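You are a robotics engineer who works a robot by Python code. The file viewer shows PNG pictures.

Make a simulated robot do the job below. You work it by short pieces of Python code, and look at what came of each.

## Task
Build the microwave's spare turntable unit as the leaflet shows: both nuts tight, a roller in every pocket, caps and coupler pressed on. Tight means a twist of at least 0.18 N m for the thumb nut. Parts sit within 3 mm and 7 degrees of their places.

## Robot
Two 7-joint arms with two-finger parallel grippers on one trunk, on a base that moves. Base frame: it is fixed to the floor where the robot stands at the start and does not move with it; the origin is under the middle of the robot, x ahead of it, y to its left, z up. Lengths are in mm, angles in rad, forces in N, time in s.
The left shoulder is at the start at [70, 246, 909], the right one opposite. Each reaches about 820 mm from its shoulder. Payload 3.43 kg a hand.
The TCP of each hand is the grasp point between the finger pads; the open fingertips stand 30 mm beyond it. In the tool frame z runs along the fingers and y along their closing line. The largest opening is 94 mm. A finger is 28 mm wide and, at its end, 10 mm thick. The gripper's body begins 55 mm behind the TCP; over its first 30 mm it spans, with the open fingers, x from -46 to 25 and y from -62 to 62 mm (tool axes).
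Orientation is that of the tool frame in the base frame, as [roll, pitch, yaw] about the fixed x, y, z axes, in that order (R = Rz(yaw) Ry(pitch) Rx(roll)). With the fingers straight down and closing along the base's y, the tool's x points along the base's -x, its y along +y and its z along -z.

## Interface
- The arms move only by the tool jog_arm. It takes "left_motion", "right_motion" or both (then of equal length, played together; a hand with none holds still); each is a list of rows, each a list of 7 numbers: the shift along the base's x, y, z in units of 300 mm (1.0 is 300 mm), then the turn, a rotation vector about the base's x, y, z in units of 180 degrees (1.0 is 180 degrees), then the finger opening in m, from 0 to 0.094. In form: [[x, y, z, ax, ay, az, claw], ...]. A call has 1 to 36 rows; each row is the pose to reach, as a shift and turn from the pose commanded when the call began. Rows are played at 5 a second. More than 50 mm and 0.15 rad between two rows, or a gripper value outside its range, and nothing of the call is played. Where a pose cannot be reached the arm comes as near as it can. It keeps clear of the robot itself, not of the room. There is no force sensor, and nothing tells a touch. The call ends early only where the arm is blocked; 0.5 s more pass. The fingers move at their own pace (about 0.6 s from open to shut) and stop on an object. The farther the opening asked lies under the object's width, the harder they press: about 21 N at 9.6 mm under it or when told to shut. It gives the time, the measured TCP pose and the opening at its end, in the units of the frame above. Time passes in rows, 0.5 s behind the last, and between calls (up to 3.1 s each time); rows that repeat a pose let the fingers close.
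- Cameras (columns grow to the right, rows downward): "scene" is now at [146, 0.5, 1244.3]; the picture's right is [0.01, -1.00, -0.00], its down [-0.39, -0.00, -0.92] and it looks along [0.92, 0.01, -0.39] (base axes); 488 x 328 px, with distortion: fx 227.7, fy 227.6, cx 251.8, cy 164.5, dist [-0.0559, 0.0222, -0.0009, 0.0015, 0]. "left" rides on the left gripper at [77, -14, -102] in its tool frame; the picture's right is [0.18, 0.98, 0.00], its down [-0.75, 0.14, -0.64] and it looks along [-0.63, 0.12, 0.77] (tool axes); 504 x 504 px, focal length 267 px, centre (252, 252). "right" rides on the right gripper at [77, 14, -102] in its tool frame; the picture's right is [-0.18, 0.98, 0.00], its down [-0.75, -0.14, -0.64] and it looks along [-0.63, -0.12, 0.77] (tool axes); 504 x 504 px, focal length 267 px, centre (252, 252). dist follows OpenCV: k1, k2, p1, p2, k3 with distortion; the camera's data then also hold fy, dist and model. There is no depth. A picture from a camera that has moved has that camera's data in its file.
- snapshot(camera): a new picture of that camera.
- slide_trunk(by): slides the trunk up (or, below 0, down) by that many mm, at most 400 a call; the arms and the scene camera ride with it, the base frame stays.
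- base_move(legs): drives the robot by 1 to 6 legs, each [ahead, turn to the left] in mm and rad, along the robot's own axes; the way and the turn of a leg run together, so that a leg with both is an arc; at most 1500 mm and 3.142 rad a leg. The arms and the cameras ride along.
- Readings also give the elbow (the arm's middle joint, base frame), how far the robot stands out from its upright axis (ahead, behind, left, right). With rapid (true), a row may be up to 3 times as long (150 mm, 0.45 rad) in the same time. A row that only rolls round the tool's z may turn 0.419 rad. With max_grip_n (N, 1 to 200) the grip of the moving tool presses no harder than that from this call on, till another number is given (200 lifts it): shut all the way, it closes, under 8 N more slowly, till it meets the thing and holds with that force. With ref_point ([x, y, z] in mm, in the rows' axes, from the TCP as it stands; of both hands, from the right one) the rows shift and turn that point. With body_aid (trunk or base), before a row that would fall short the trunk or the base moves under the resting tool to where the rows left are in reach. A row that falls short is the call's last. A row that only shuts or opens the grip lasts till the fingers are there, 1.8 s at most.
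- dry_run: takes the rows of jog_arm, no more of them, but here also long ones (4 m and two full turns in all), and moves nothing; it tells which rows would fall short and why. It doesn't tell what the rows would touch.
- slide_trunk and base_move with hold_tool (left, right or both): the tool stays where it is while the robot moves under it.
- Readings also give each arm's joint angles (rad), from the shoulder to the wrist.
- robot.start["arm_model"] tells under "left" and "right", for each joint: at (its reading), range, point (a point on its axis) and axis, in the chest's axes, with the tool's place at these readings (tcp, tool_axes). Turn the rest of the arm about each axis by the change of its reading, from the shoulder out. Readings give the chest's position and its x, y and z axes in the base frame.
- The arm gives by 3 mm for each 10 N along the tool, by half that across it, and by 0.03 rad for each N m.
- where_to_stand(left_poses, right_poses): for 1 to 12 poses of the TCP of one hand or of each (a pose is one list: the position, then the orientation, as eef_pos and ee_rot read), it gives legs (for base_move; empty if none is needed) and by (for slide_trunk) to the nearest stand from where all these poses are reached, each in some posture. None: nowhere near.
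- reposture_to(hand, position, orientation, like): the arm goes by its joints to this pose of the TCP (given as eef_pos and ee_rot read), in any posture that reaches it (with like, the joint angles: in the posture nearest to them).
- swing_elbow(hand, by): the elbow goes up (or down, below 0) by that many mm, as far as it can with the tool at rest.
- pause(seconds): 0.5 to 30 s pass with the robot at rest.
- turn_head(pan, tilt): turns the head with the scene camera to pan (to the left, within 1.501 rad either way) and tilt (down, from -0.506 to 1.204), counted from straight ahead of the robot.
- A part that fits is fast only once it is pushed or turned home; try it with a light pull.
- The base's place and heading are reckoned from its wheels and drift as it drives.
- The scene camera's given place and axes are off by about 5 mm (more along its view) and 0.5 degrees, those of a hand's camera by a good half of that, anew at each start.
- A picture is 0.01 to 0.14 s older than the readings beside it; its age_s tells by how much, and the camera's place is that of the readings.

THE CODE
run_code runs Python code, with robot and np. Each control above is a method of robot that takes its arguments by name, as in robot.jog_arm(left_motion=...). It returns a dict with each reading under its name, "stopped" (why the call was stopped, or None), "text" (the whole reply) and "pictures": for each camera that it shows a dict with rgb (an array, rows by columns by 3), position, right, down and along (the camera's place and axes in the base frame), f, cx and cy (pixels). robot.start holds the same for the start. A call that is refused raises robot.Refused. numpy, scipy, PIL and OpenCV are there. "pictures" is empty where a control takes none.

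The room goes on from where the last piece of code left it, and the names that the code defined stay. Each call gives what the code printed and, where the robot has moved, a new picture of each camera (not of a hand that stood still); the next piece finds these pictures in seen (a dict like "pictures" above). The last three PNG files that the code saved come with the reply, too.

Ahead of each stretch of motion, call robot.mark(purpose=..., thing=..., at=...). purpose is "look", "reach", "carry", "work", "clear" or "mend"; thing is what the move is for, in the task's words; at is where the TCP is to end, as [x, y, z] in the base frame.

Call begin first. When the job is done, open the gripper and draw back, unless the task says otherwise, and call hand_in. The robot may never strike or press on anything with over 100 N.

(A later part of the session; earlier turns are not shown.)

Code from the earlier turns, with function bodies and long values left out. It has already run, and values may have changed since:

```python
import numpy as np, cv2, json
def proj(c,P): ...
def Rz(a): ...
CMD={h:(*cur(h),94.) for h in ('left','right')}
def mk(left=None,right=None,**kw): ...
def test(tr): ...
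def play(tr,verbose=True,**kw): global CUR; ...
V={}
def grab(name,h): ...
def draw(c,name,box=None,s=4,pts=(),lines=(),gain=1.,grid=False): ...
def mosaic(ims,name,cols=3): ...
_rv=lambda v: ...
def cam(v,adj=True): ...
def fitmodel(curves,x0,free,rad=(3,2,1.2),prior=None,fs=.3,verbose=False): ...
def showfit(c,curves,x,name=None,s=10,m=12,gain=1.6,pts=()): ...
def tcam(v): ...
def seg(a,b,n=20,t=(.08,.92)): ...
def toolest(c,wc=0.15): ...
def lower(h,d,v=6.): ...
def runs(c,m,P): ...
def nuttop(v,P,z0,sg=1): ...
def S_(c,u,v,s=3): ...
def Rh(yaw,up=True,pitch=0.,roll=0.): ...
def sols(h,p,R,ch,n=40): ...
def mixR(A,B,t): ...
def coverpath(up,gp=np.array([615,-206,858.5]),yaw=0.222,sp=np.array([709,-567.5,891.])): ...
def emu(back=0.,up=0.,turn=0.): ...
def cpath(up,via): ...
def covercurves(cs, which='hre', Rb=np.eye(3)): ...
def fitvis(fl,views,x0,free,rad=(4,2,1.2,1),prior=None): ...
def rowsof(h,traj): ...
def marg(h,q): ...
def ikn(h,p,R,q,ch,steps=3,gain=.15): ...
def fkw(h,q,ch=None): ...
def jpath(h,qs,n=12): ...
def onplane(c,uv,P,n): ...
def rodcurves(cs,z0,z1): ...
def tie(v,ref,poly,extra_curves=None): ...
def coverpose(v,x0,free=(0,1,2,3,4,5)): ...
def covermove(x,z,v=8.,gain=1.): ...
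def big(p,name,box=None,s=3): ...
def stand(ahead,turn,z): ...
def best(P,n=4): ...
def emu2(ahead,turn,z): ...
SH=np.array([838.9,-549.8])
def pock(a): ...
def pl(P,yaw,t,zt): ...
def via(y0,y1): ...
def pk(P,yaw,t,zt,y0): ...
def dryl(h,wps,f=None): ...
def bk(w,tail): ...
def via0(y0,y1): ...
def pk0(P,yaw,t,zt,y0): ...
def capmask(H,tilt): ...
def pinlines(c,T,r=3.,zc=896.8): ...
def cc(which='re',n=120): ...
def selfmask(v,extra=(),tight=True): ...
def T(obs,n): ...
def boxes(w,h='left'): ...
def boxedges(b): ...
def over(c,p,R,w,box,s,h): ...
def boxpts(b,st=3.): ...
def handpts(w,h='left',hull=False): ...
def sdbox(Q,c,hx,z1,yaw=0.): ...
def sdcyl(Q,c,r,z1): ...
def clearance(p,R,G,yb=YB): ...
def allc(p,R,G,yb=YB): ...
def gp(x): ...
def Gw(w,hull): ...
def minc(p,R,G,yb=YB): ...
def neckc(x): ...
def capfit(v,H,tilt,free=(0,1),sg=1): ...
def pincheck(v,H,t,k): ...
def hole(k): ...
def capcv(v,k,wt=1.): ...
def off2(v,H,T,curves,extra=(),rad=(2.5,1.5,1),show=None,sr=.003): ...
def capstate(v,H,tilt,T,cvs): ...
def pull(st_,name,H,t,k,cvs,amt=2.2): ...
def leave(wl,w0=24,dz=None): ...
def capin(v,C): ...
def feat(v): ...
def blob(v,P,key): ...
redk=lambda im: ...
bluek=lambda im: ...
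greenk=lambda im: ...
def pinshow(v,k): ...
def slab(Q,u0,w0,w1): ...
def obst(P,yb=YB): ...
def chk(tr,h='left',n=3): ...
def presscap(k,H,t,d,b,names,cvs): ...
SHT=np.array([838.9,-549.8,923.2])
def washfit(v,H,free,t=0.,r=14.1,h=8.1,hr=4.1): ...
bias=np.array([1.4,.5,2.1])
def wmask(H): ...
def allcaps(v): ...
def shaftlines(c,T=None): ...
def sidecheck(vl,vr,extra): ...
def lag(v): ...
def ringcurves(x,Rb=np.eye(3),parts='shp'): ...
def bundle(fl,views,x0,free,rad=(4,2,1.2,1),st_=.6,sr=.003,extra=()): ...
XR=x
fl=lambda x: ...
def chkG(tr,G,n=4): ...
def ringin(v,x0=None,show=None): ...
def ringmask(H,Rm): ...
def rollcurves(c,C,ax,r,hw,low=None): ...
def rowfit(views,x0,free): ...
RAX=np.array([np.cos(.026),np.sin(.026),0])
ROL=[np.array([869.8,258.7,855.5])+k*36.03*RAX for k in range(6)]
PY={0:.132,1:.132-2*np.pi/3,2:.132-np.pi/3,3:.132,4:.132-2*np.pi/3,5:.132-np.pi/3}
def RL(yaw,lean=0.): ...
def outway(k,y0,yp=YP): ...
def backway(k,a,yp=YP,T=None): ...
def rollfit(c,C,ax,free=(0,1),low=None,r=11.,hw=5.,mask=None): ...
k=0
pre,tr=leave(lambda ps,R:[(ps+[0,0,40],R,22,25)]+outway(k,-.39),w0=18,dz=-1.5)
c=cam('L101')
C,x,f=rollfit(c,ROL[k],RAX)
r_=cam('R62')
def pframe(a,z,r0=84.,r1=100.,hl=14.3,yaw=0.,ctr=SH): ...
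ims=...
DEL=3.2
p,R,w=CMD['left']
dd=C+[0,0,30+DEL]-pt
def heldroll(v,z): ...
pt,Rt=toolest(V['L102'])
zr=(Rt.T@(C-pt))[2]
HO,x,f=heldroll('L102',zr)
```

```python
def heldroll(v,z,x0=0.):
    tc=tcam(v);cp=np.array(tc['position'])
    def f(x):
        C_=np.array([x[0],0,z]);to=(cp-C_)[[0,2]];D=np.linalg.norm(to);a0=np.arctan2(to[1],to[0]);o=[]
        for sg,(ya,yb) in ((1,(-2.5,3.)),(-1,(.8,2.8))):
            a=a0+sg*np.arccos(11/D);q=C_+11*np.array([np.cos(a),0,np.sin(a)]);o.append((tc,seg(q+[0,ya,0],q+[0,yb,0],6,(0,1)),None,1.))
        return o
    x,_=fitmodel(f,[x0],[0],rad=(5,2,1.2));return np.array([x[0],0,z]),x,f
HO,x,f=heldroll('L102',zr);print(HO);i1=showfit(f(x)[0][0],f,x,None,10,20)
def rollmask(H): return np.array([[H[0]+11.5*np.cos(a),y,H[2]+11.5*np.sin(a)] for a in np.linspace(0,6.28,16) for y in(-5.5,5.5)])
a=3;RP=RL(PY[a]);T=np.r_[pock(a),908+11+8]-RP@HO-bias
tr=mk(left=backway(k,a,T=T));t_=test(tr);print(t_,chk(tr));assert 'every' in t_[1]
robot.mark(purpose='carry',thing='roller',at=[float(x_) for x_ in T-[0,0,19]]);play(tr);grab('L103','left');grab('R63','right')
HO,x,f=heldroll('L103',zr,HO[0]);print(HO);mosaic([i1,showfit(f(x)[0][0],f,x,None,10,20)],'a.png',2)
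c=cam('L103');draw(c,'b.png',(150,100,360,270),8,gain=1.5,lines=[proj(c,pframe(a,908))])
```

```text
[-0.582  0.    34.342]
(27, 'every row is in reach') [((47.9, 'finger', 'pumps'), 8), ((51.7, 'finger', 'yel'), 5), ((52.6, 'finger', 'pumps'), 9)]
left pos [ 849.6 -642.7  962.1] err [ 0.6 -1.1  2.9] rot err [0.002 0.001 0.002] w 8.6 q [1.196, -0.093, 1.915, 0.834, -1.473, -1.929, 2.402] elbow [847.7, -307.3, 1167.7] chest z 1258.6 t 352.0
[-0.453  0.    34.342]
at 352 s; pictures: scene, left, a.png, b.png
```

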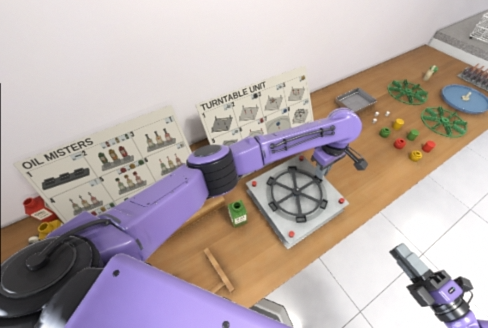

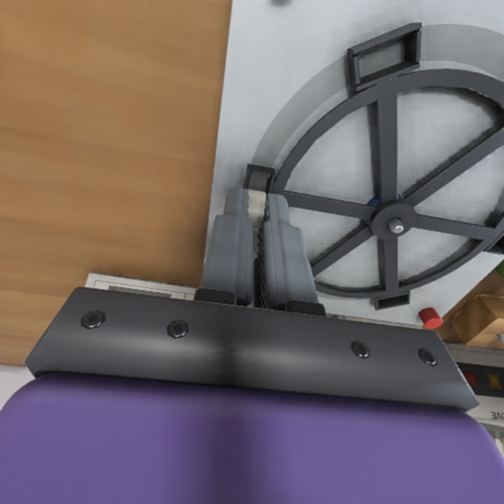

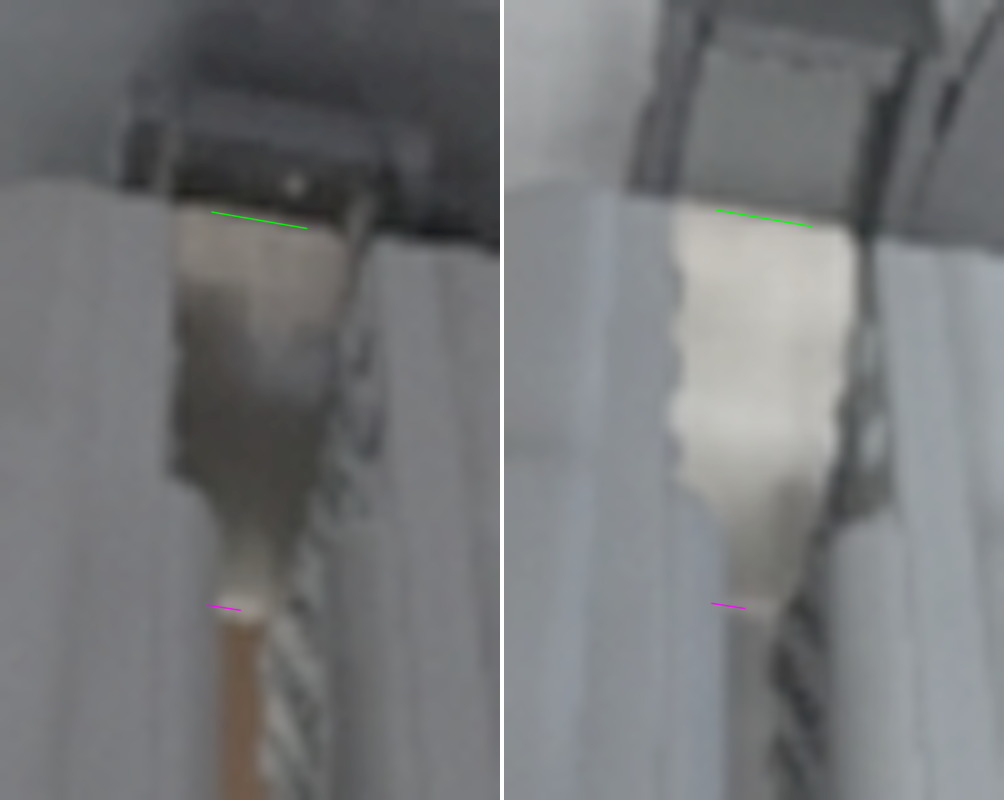

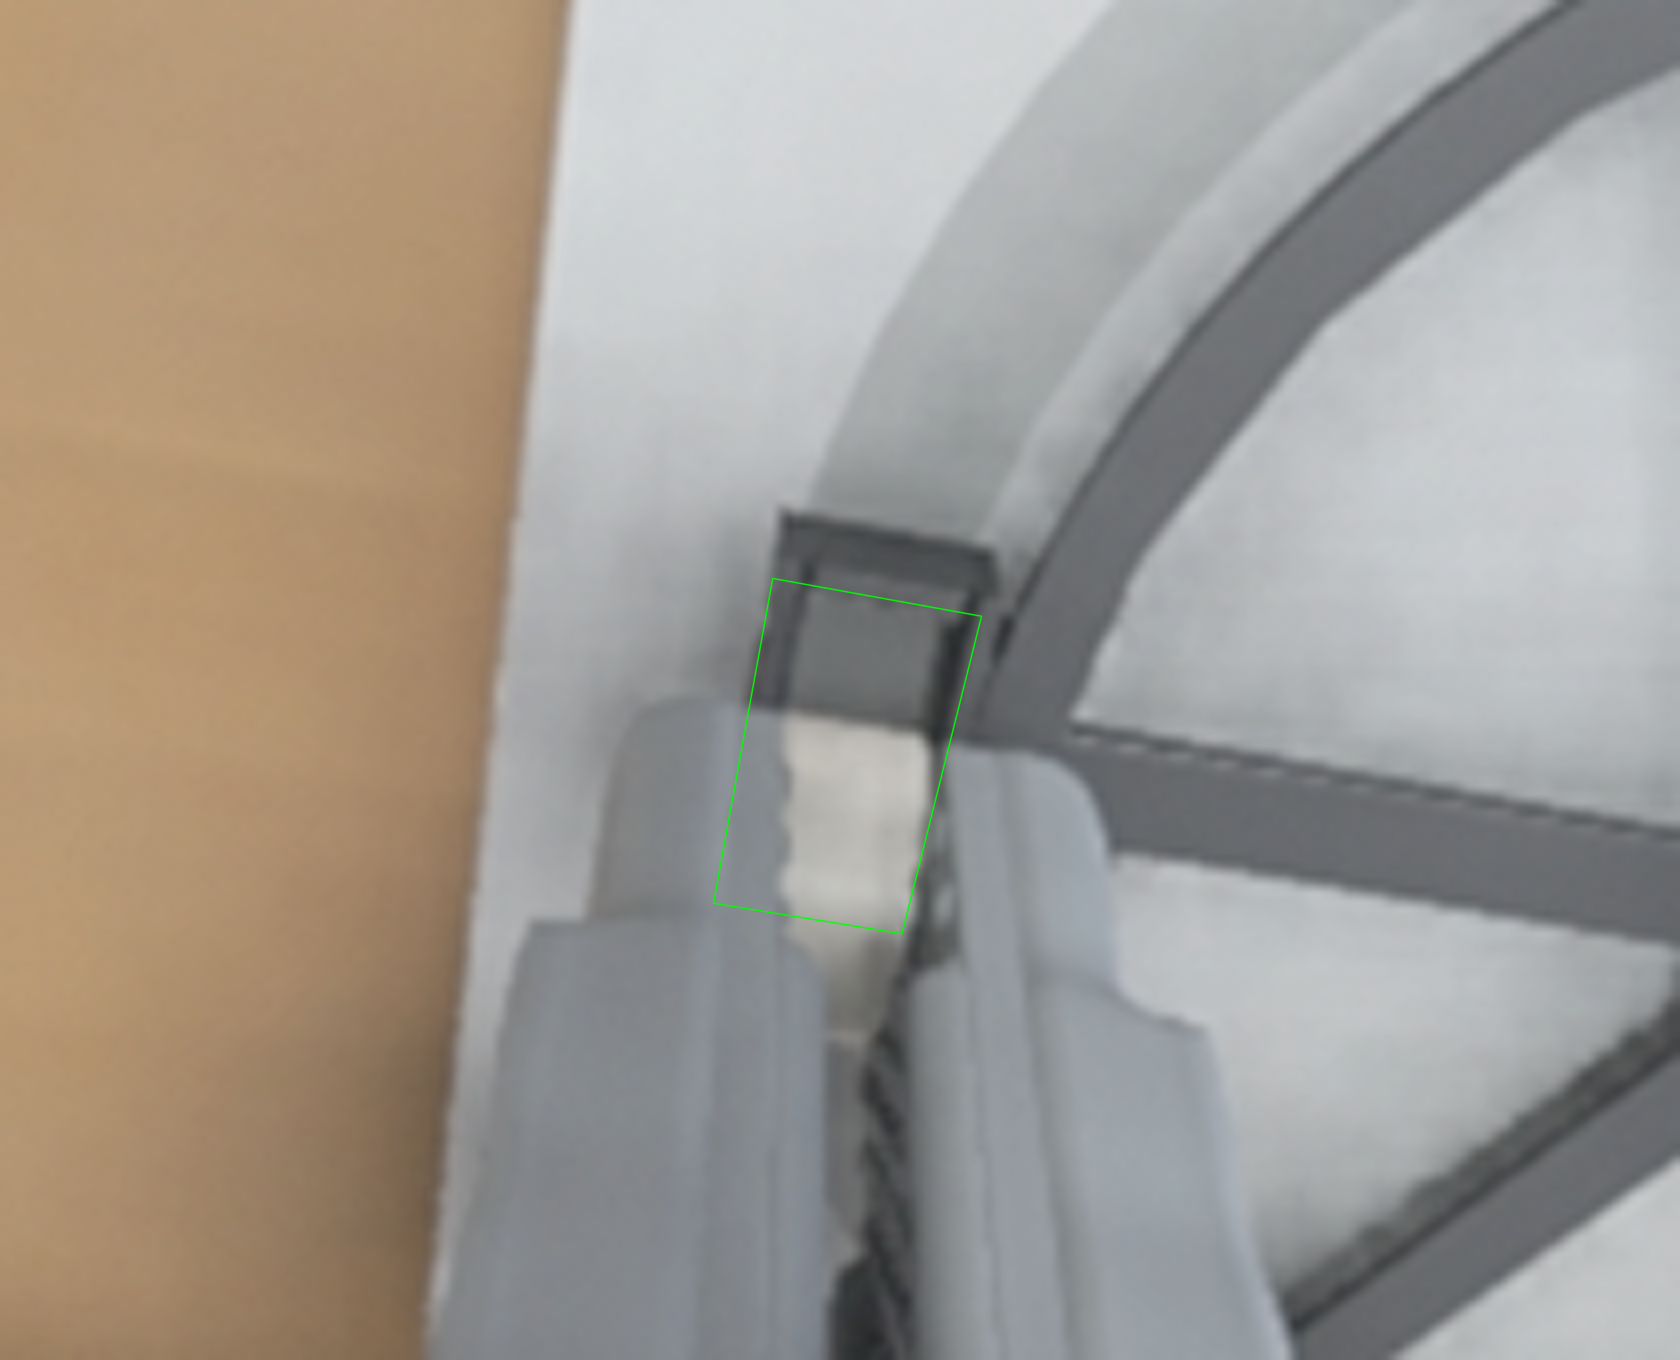

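```python
print(XR, SH, HO)
grab('L104','left');grab('R64','right');V['R64']['adj']=V['R53']['adj']
draw(V['L104'],'a.png',(0,0,504,504),3,gain=1.3)
draw(V['R64'],'b.png',(0,0,504,504),3,gain=1.3)
```

```text
[705.122 279.73  840.3     0.535   0.      0.     11.929   4.984  75.     82.     17.769  13.871   4.232  12.608  98.094  12.697  98.037   0.   ] [ 838.9 -549.8] [-0.453  0.    34.342]
at 352 s; pictures: a.png, b.png
```

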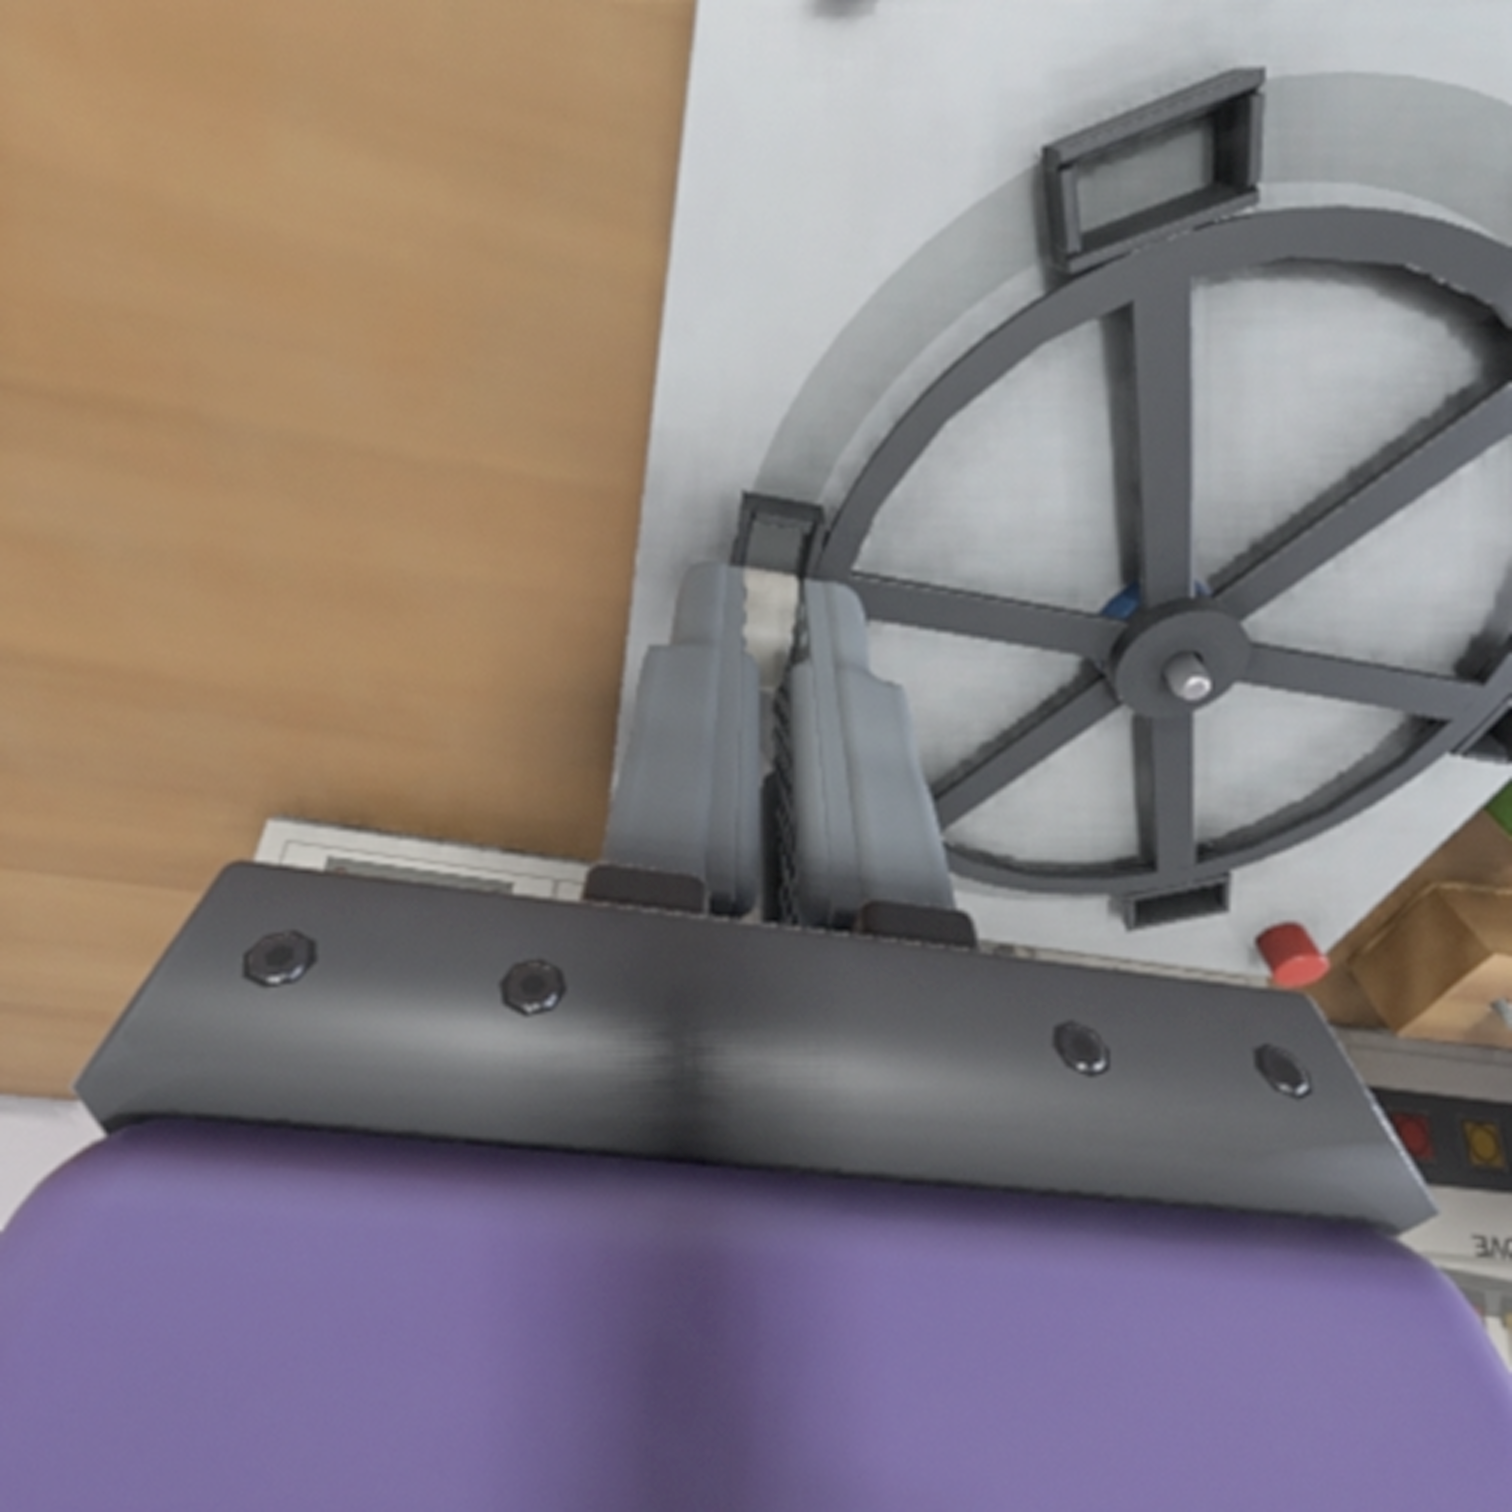

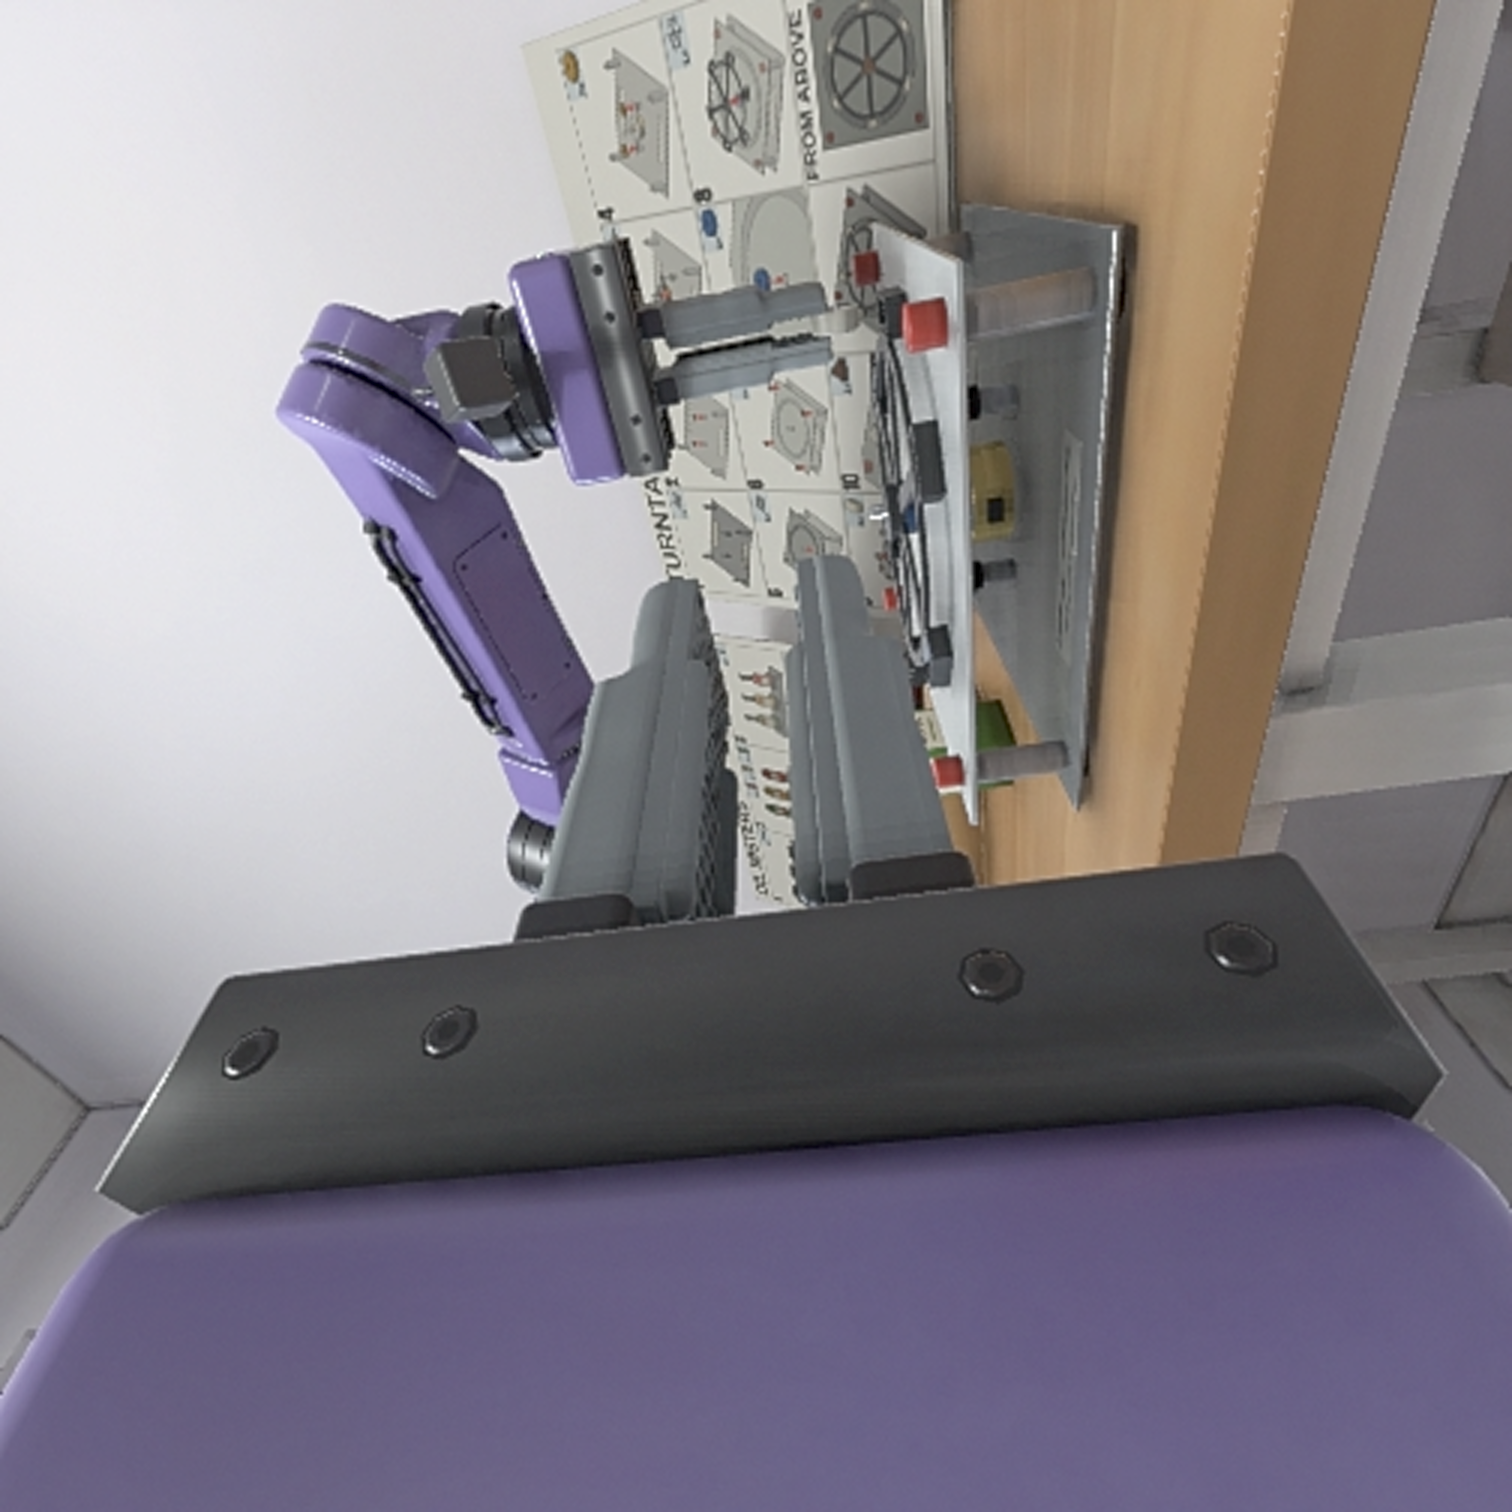

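```python
v='L104'
def ringfit(v,extra=(),x0=None,show='a.png',free=(0,1,2,3)):
    c=cam(v);m=selfmask(v,extra)
    x=XR.copy() if x0 is None else x0.copy()
    if x0 is None: x[:4]=[SH[0],SH[1],895.6,.132+np.pi/2]
    x,cvv=fitvis(lambda x:ringcurves(x,parts='sh'),[(c,m)],x,free,rad=(4,2.5,1.5,1))
    if show: draw(c,show,(0,0,504,330),4,lines=[proj(c,P) for _,P,_,_ in cvv(x)]+[proj(c,pframe(a,x[2]+12.6,yaw=x[3]-.132-np.pi/2,ctr=x[:2])) for a in range(6)],gain=1.4)
    return x
xr=ringfit(v,[rollmask(HO)]);print(xr[:6],xr[3]-np.pi/2)
p,R=toolest(V[v]);print(p,p+R@HO)
```

```text
rms 0.344 med 0.113
[ 839.253 -546.778  892.073    1.702    0.       0.   ] 0.13126001153452593
[ 849.743 -642.658  961.986] [ 850.151 -642.542  927.644]
at 352 s; pictures: none, as the robot has not moved
```

View a.png

```text
The path a.png is not an absolute path, it should start with `/`. Maybe you meant /a.png?
```

```python
c=cam(v)
def ringshow(v,x,name='a.png',box=(180,0,504,330),s=5):
    c=cam(v)
    draw(c,name,box,s,lines=[proj(c,P) for P,_ in ringcurves(x,parts='sh')]+[proj(c,pframe(a,x[2]+12.6,yaw=x[3]-.132-np.pi/2,ctr=x[:2])) for a in range(6)],gain=1.4)
ringshow(v,xr,s=4)
d=off2(v,HO,[*pock(3),908],cc('e')+allcaps(v),[rollmask(HO)],show='b.png')
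xr2=ringfit(v,[rollmask(HO)],show=None);print(xr2[:4])
```

```text
rms 0.148 med 0.053
L104 track [ 1.2  -0.06  0.17  1.22  2.59  5.17] 115 adj-cmd [ 1.91 -1.14  2.91] to go [ -0.25   1.56 -19.81]
rms 0.351 med 0.133
[ 839.541 -547.201  892.94     1.705]
at 352 s; pictures: a.png, b.png
```

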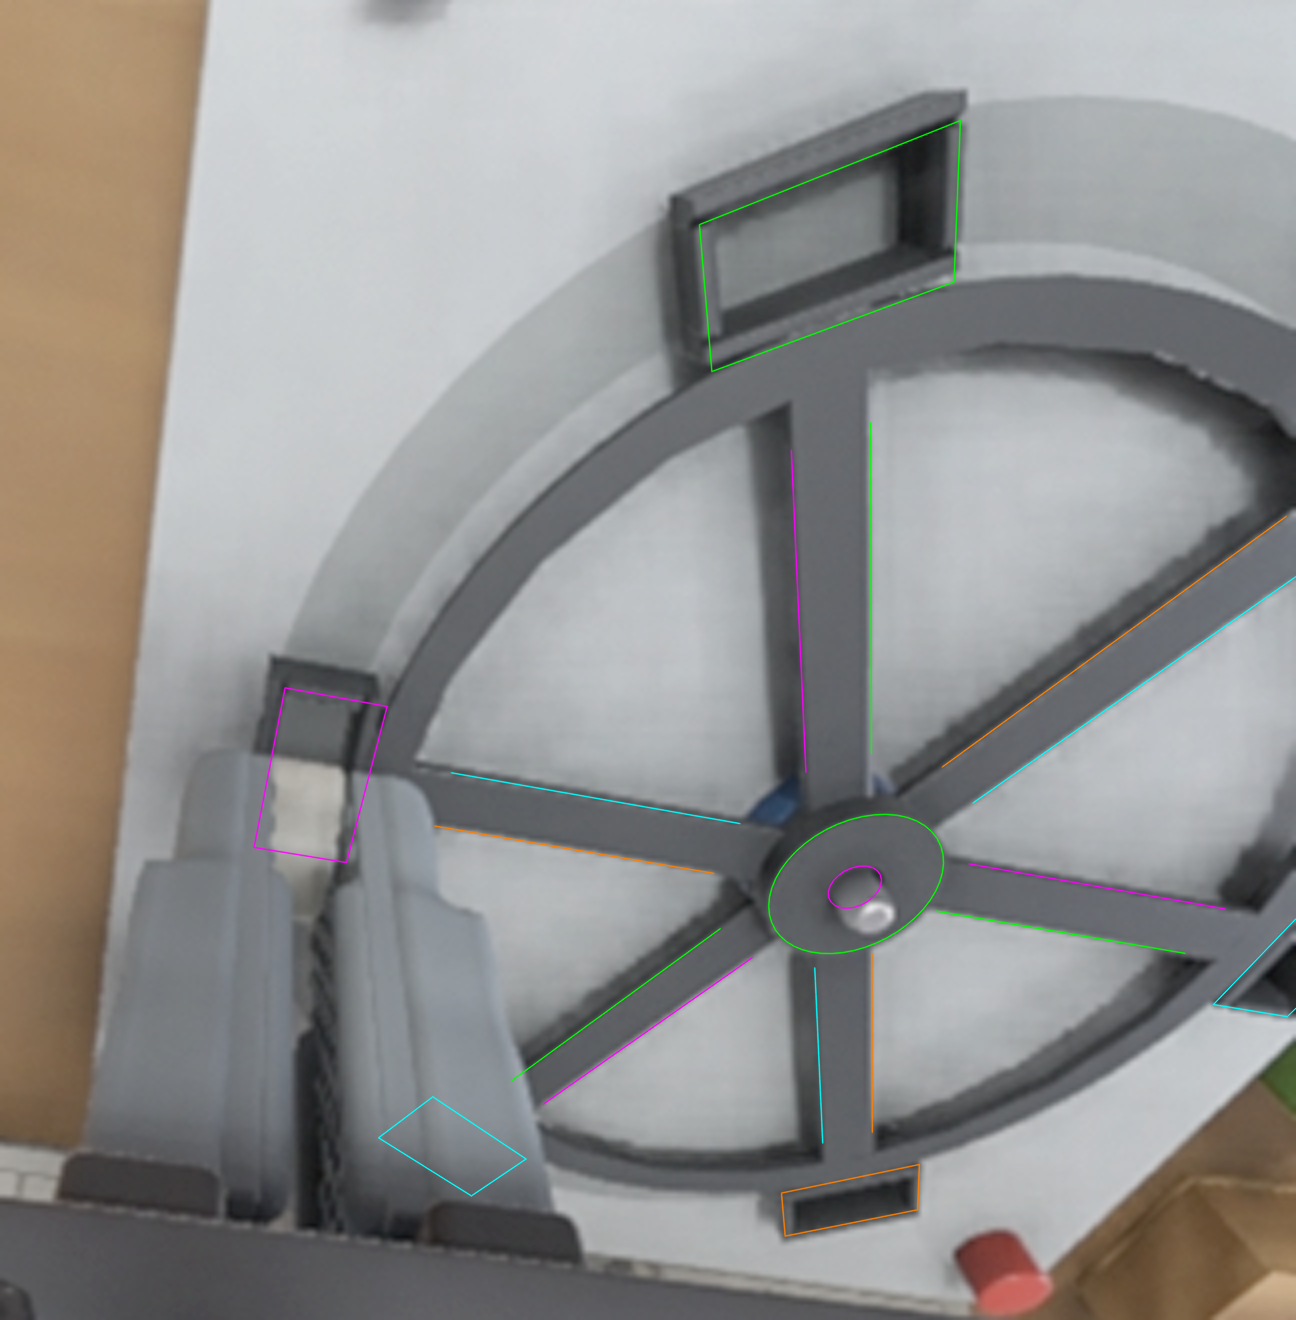

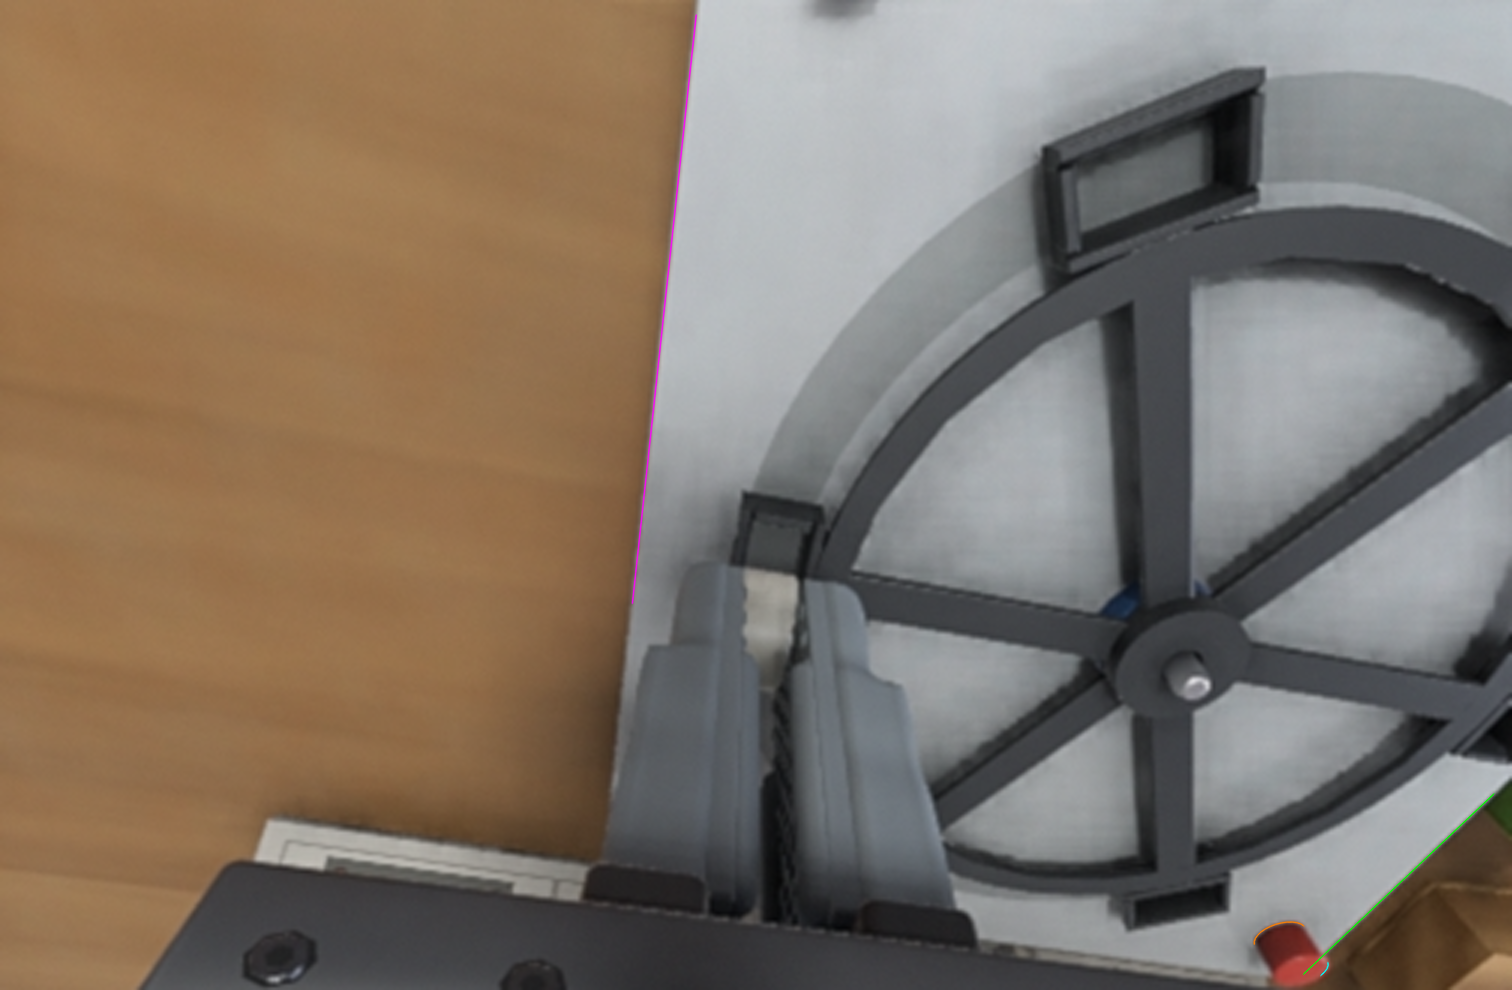

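```python
xr3=ringfit(v,[rollmask(HO)],show=None,free=(0,1,3));print(xr3[:4])
c=cam(v)
def pz(c,a,ls,m=22,s=12):
    uv=proj(c,np.array([[*pock(a),905]]*2))[0];return draw(c,None,(uv[0]-m,uv[1]-m,uv[0]+m,uv[1]+m),s,lines=[proj(c,P) for P in ls],gain=1.8)
p,R=V[v]['adj'];Cc=p+R@HO
foot=lambda z:np.array([Cc+R@[a,b,0]-[0,0,Cc[2]-z] for a,b in((-11,-5),(11,-5),(11,5),(-11,5),(-11,-5))])
mosaic([pz(c,3,[],22,16),pz(c,3,[pframe(3,908),foot(908)],22,16),pz(c,2,[],44,8),pz(c,2,[pframe(2,908),pframe(2,897)],44,8)],'a.png',2)
```

```text
rms 0.335 med 0.134
[ 838.398 -549.187  895.6      1.705]
at 352 s; pictures: a.png
```

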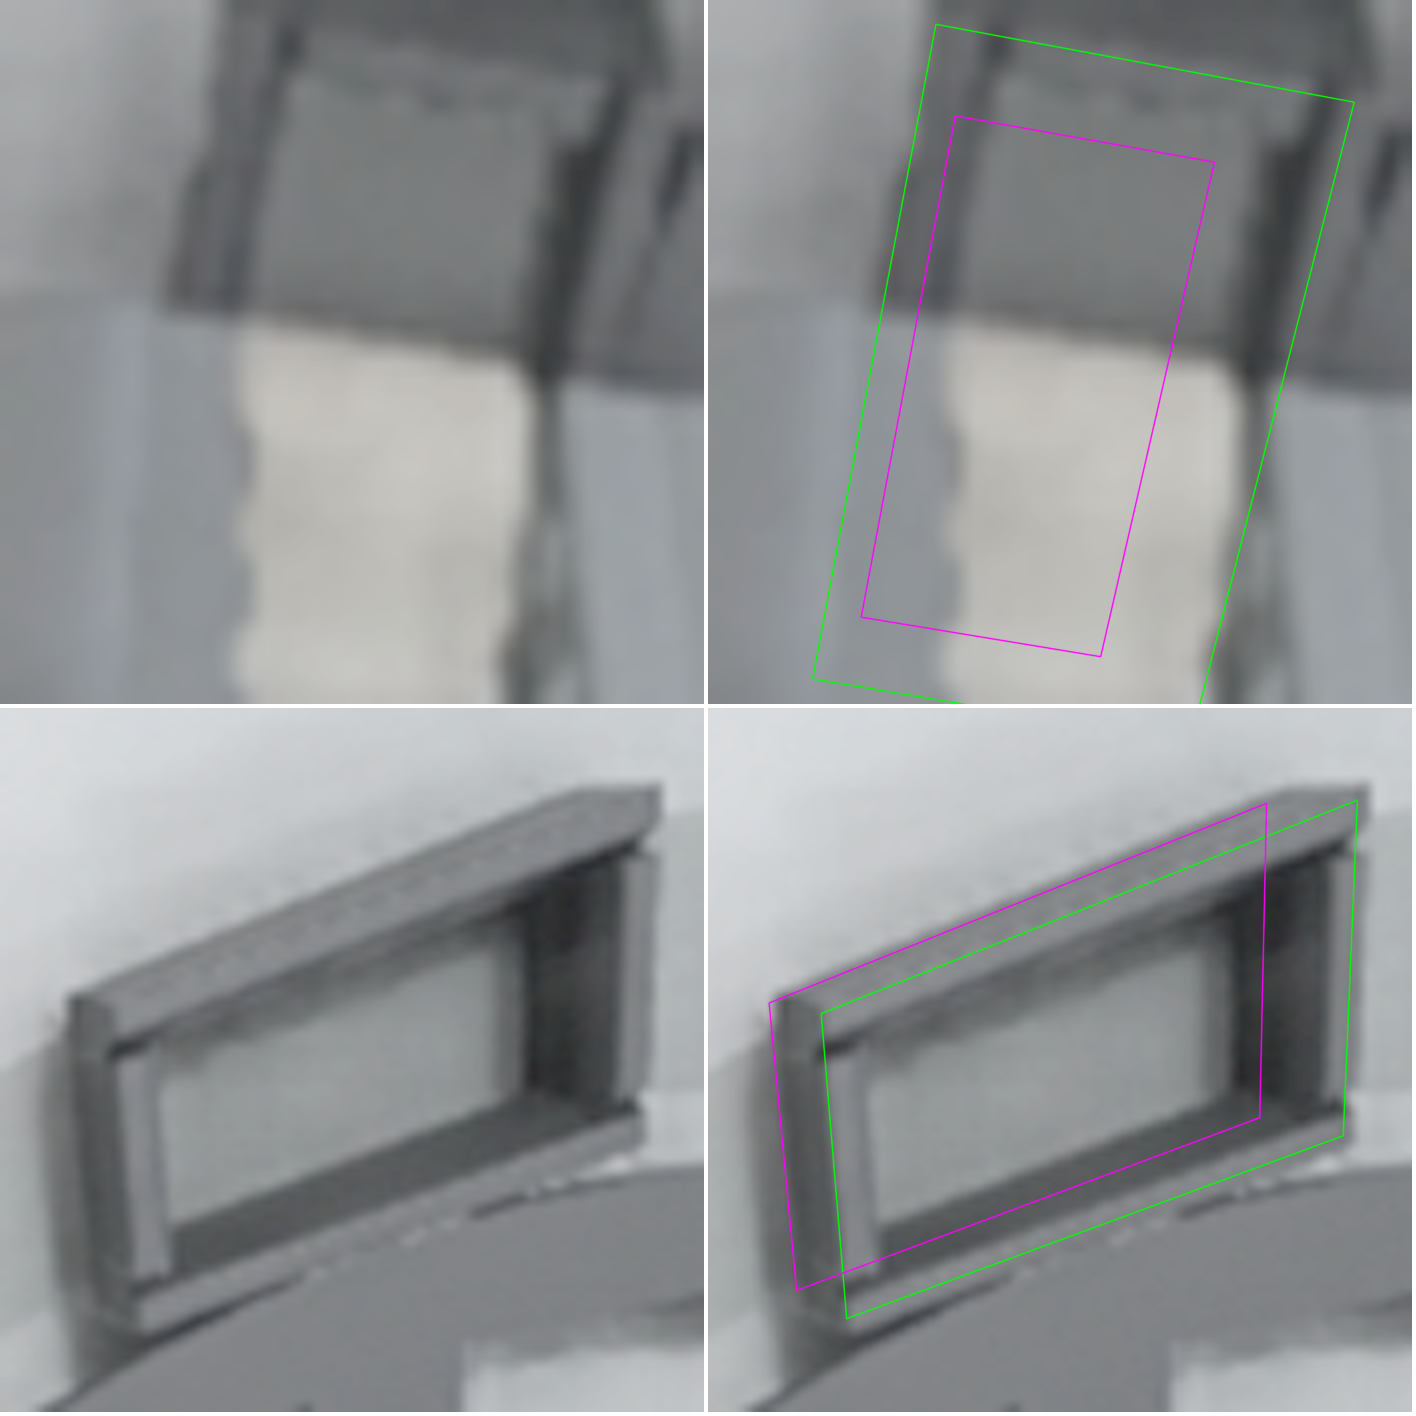

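```python
robot.mark(purpose='carry',thing='roller',at=[*pock(3).round(0),942])
play(lower('left',np.array([0,.8,-8.]),12))
grab('L105','left');v='L105'
d=off2(v,HO,[*pock(3),908],cc('e')+allcaps(v),[rollmask(HO)])
def pview(v,a,H,name='a.png',m=30,s=12):
    c=cam(v);p,R=V[v].get('adj',toolest(V[v]));Cc=p+R@H
    foot=np.array([Cc+R@[a_,b,0]-[0,0,Cc[2]-908] for a_,b in((-11,-5),(11,-5),(11,5),(-11,5),(-11,-5))])
    return mosaic([pz(c,a,[],m,s),pz(c,a,[pframe(a,908),foot],m,s)],name,2)
pview(v,3,HO)
```

```text
left pos [ 849.6 -642.5  953.2] err [ 0.6 -1.7  2. ] rot err [ 0.002  0.002 -0.   ] w 8.6 q [1.189, -0.096, 1.904, 0.819, -1.482, -1.902, 2.382] elbow [846.3, -305.7, 1163.9] chest z 1258.6 t 352.7
L105 track [1.37 0.12 0.33 1.08 5.14 5.77] 109 adj-cmd [ 1.87 -1.63  2.4 ] to go [ -0.08   1.23 -11.3 ]
at 353 s; pictures: scene, left, a.png
```

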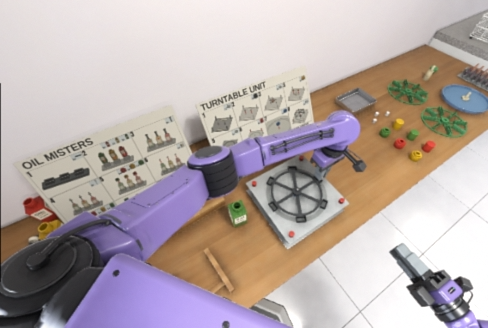

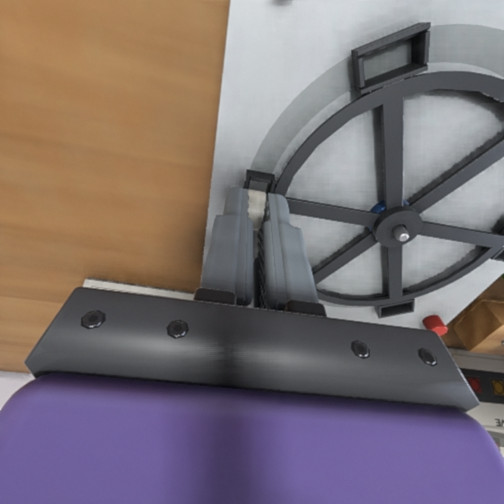

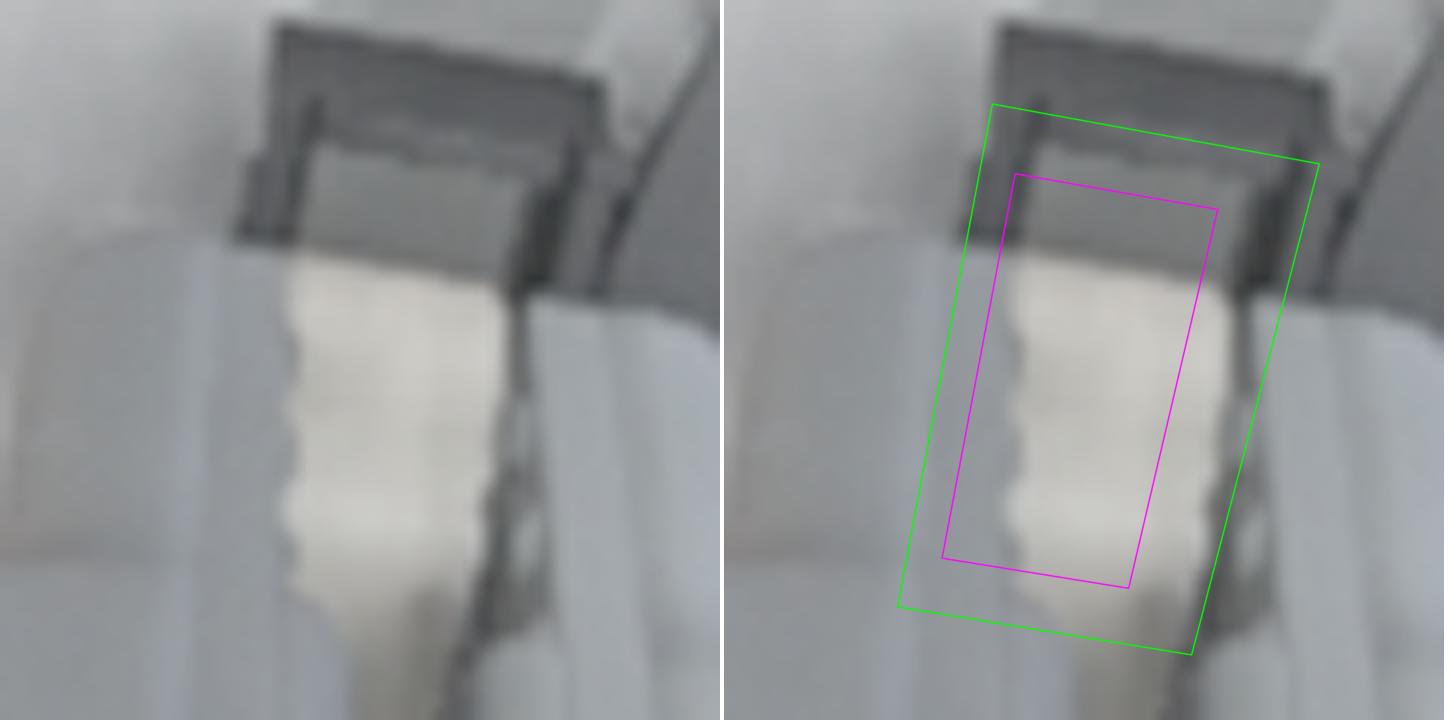

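```python
p,R,w=CMD['left']
play(mk(left=[(p+[-.15,1.3,0],R,w,5),(p+[-.15,1.3,-10.8],R,w,9)],blend=0))
grab('L106','left');v='L106';grab('R65','right');V['R65']['adj']=V['R53']['adj']
d=off2(v,HO,[*pock(3),908],cc('e')+allcaps(v),[rollmask(HO)])
H2,x,f=heldroll(v,HO[2],HO[0]);print(H2)
pview(v,3,HO)
c=cam('R65');uv=proj(c,np.array([[*pock(3),910]]*2))[0];draw(c,'b.png',(uv[0]-30,uv[1]-30,uv[0]+30,uv[1]+30),14,gain=1.4)
```

```text
left pos [ 850.3 -640.7  943.5] err [ 1.4 -1.2  3.1] rot err [0.002 0.001 0.002] w 8.6 q [1.176, -0.094, 1.888, 0.808, -1.497, -1.869, 2.363] elbow [845.4, -303.6, 1157.5] chest z 1258.6 t 353.7
L106 track [ 1.8  -0.1  -0.74  0.26  5.44  6.42] 106 adj-cmd [ 3.19 -1.36  2.06] to go [-1.25 -0.3  -0.16]
[-0.882  0.    34.342]
at 354 s; pictures: scene, left, a.png, b.png
```

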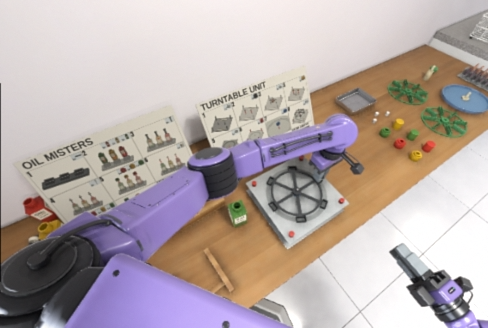

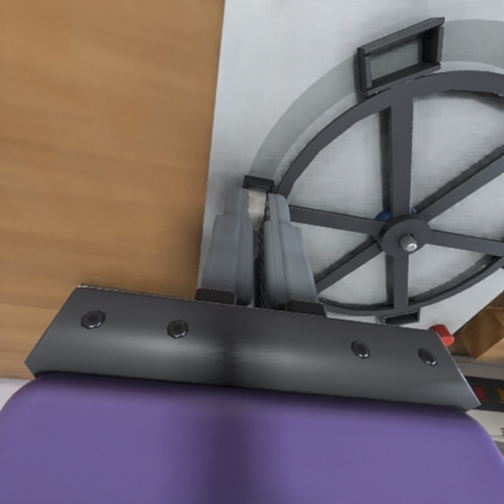

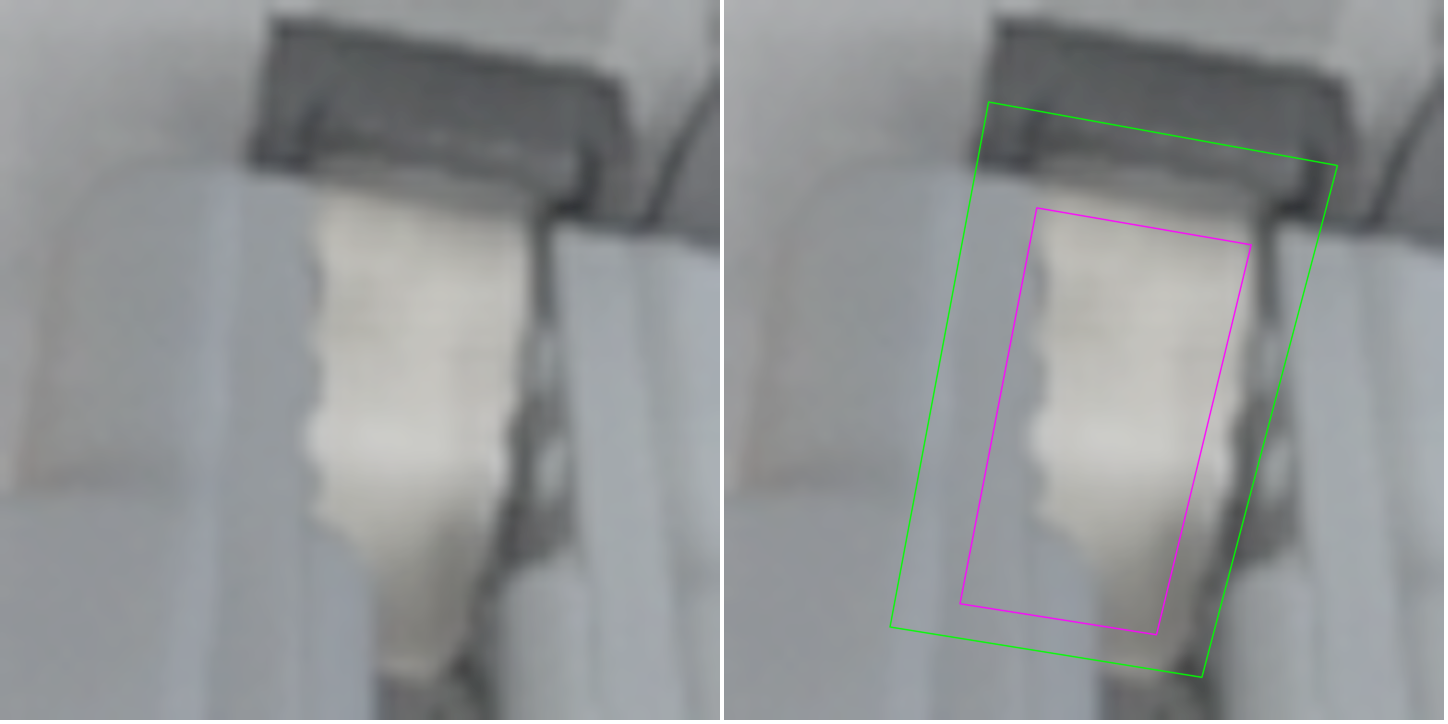

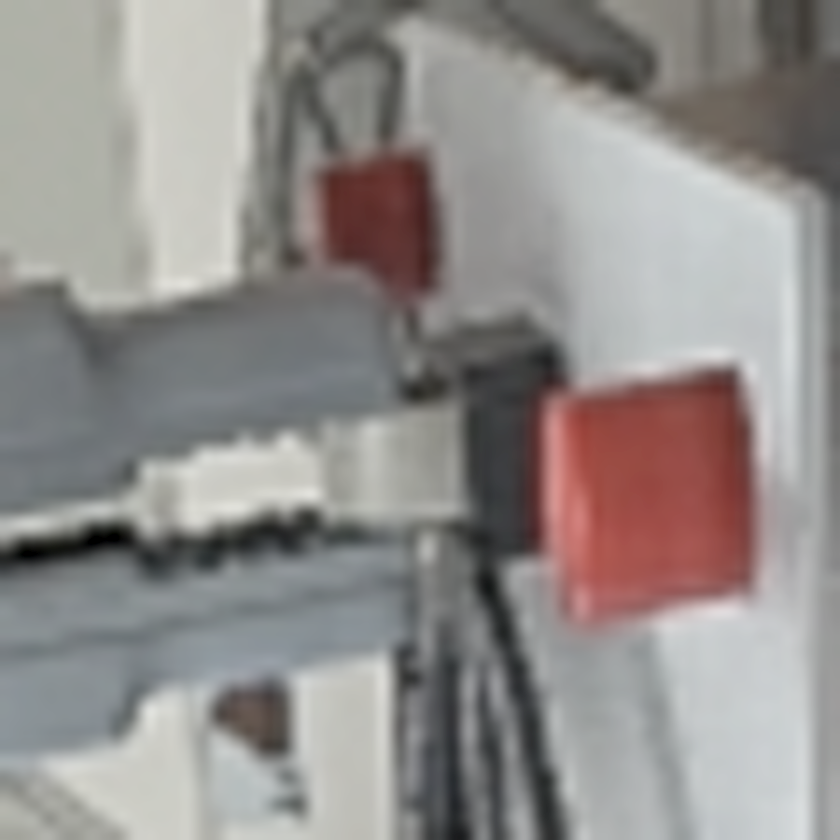

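```python
k=1
def gonext(k,a0):
    return leave(lambda ps,R:[(ps+[0,0,18],R,20,25),(ps+[8,20,55],R,22)]+outway(k,PY[a0]),w0=20,dz=0)
pre,tr=gonext(1,3)
print(len(tr['left']));print(chk(tr))
```

```text
27
[((37.2, 'finger', 'yel'), 20), ((37.8, 'finger', 'pumps'), 17), ((43.1, 'finger', 'yel'), 19)]
at 354 s; pictures: none, as the robot has not moved
```

```python
def reachroll(k,pre,tr,name):
    robot.mark(purpose='clear',thing='roller',at=list((CMD['left'][0]+[0,0,20]).round(0)))
    play(pre,verbose=False)
    robot.mark(purpose='reach',thing='roller',at=list((ROL[k]+[0,0,34]).round(0)))
    play(tr)
    grab(name,'left');c=cam(name)
    C,x,f=rollfit(c,ROL[k],RAX,mask=selfmask(name));p,R=toolest(V[name]);H=R.T@(C-p)
    print('roller',C,'x',x,'in tool',H)
    mosaic([showfit(c,f,x,None,10,18,1.3),draw(c,None,(130,80,400,330),3)],'a.png',2)
    return C,H
C,H=reachroll(1,pre,tr,'L107')
grab('S18','scene');uv=proj(V['S18'],np.array([SHT]*2))[0];draw(V['S18'],'b.png',(uv[0]-60,uv[1]-55,uv[0]+60,uv[1]+55),9)
```

```text
left pos [904.1 257.6 890.1] err [-0.3 -1.5  2.2] rot err [-0.001  0.003  0.001] w 22.3 q [0.955, 2.396, 0.99, 1.81, -0.953, -0.637, -1.588] elbow [728.2, 192.2, 1358.6] chest z 1260.4 t 360.1
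roller [906.297 259.029 855.5  ] x [ 0.463 -0.62   0.     0.   ] in tool [ 1.487  2.465 34.568]
at 360 s; pictures: scene, left, a.png, b.png
```

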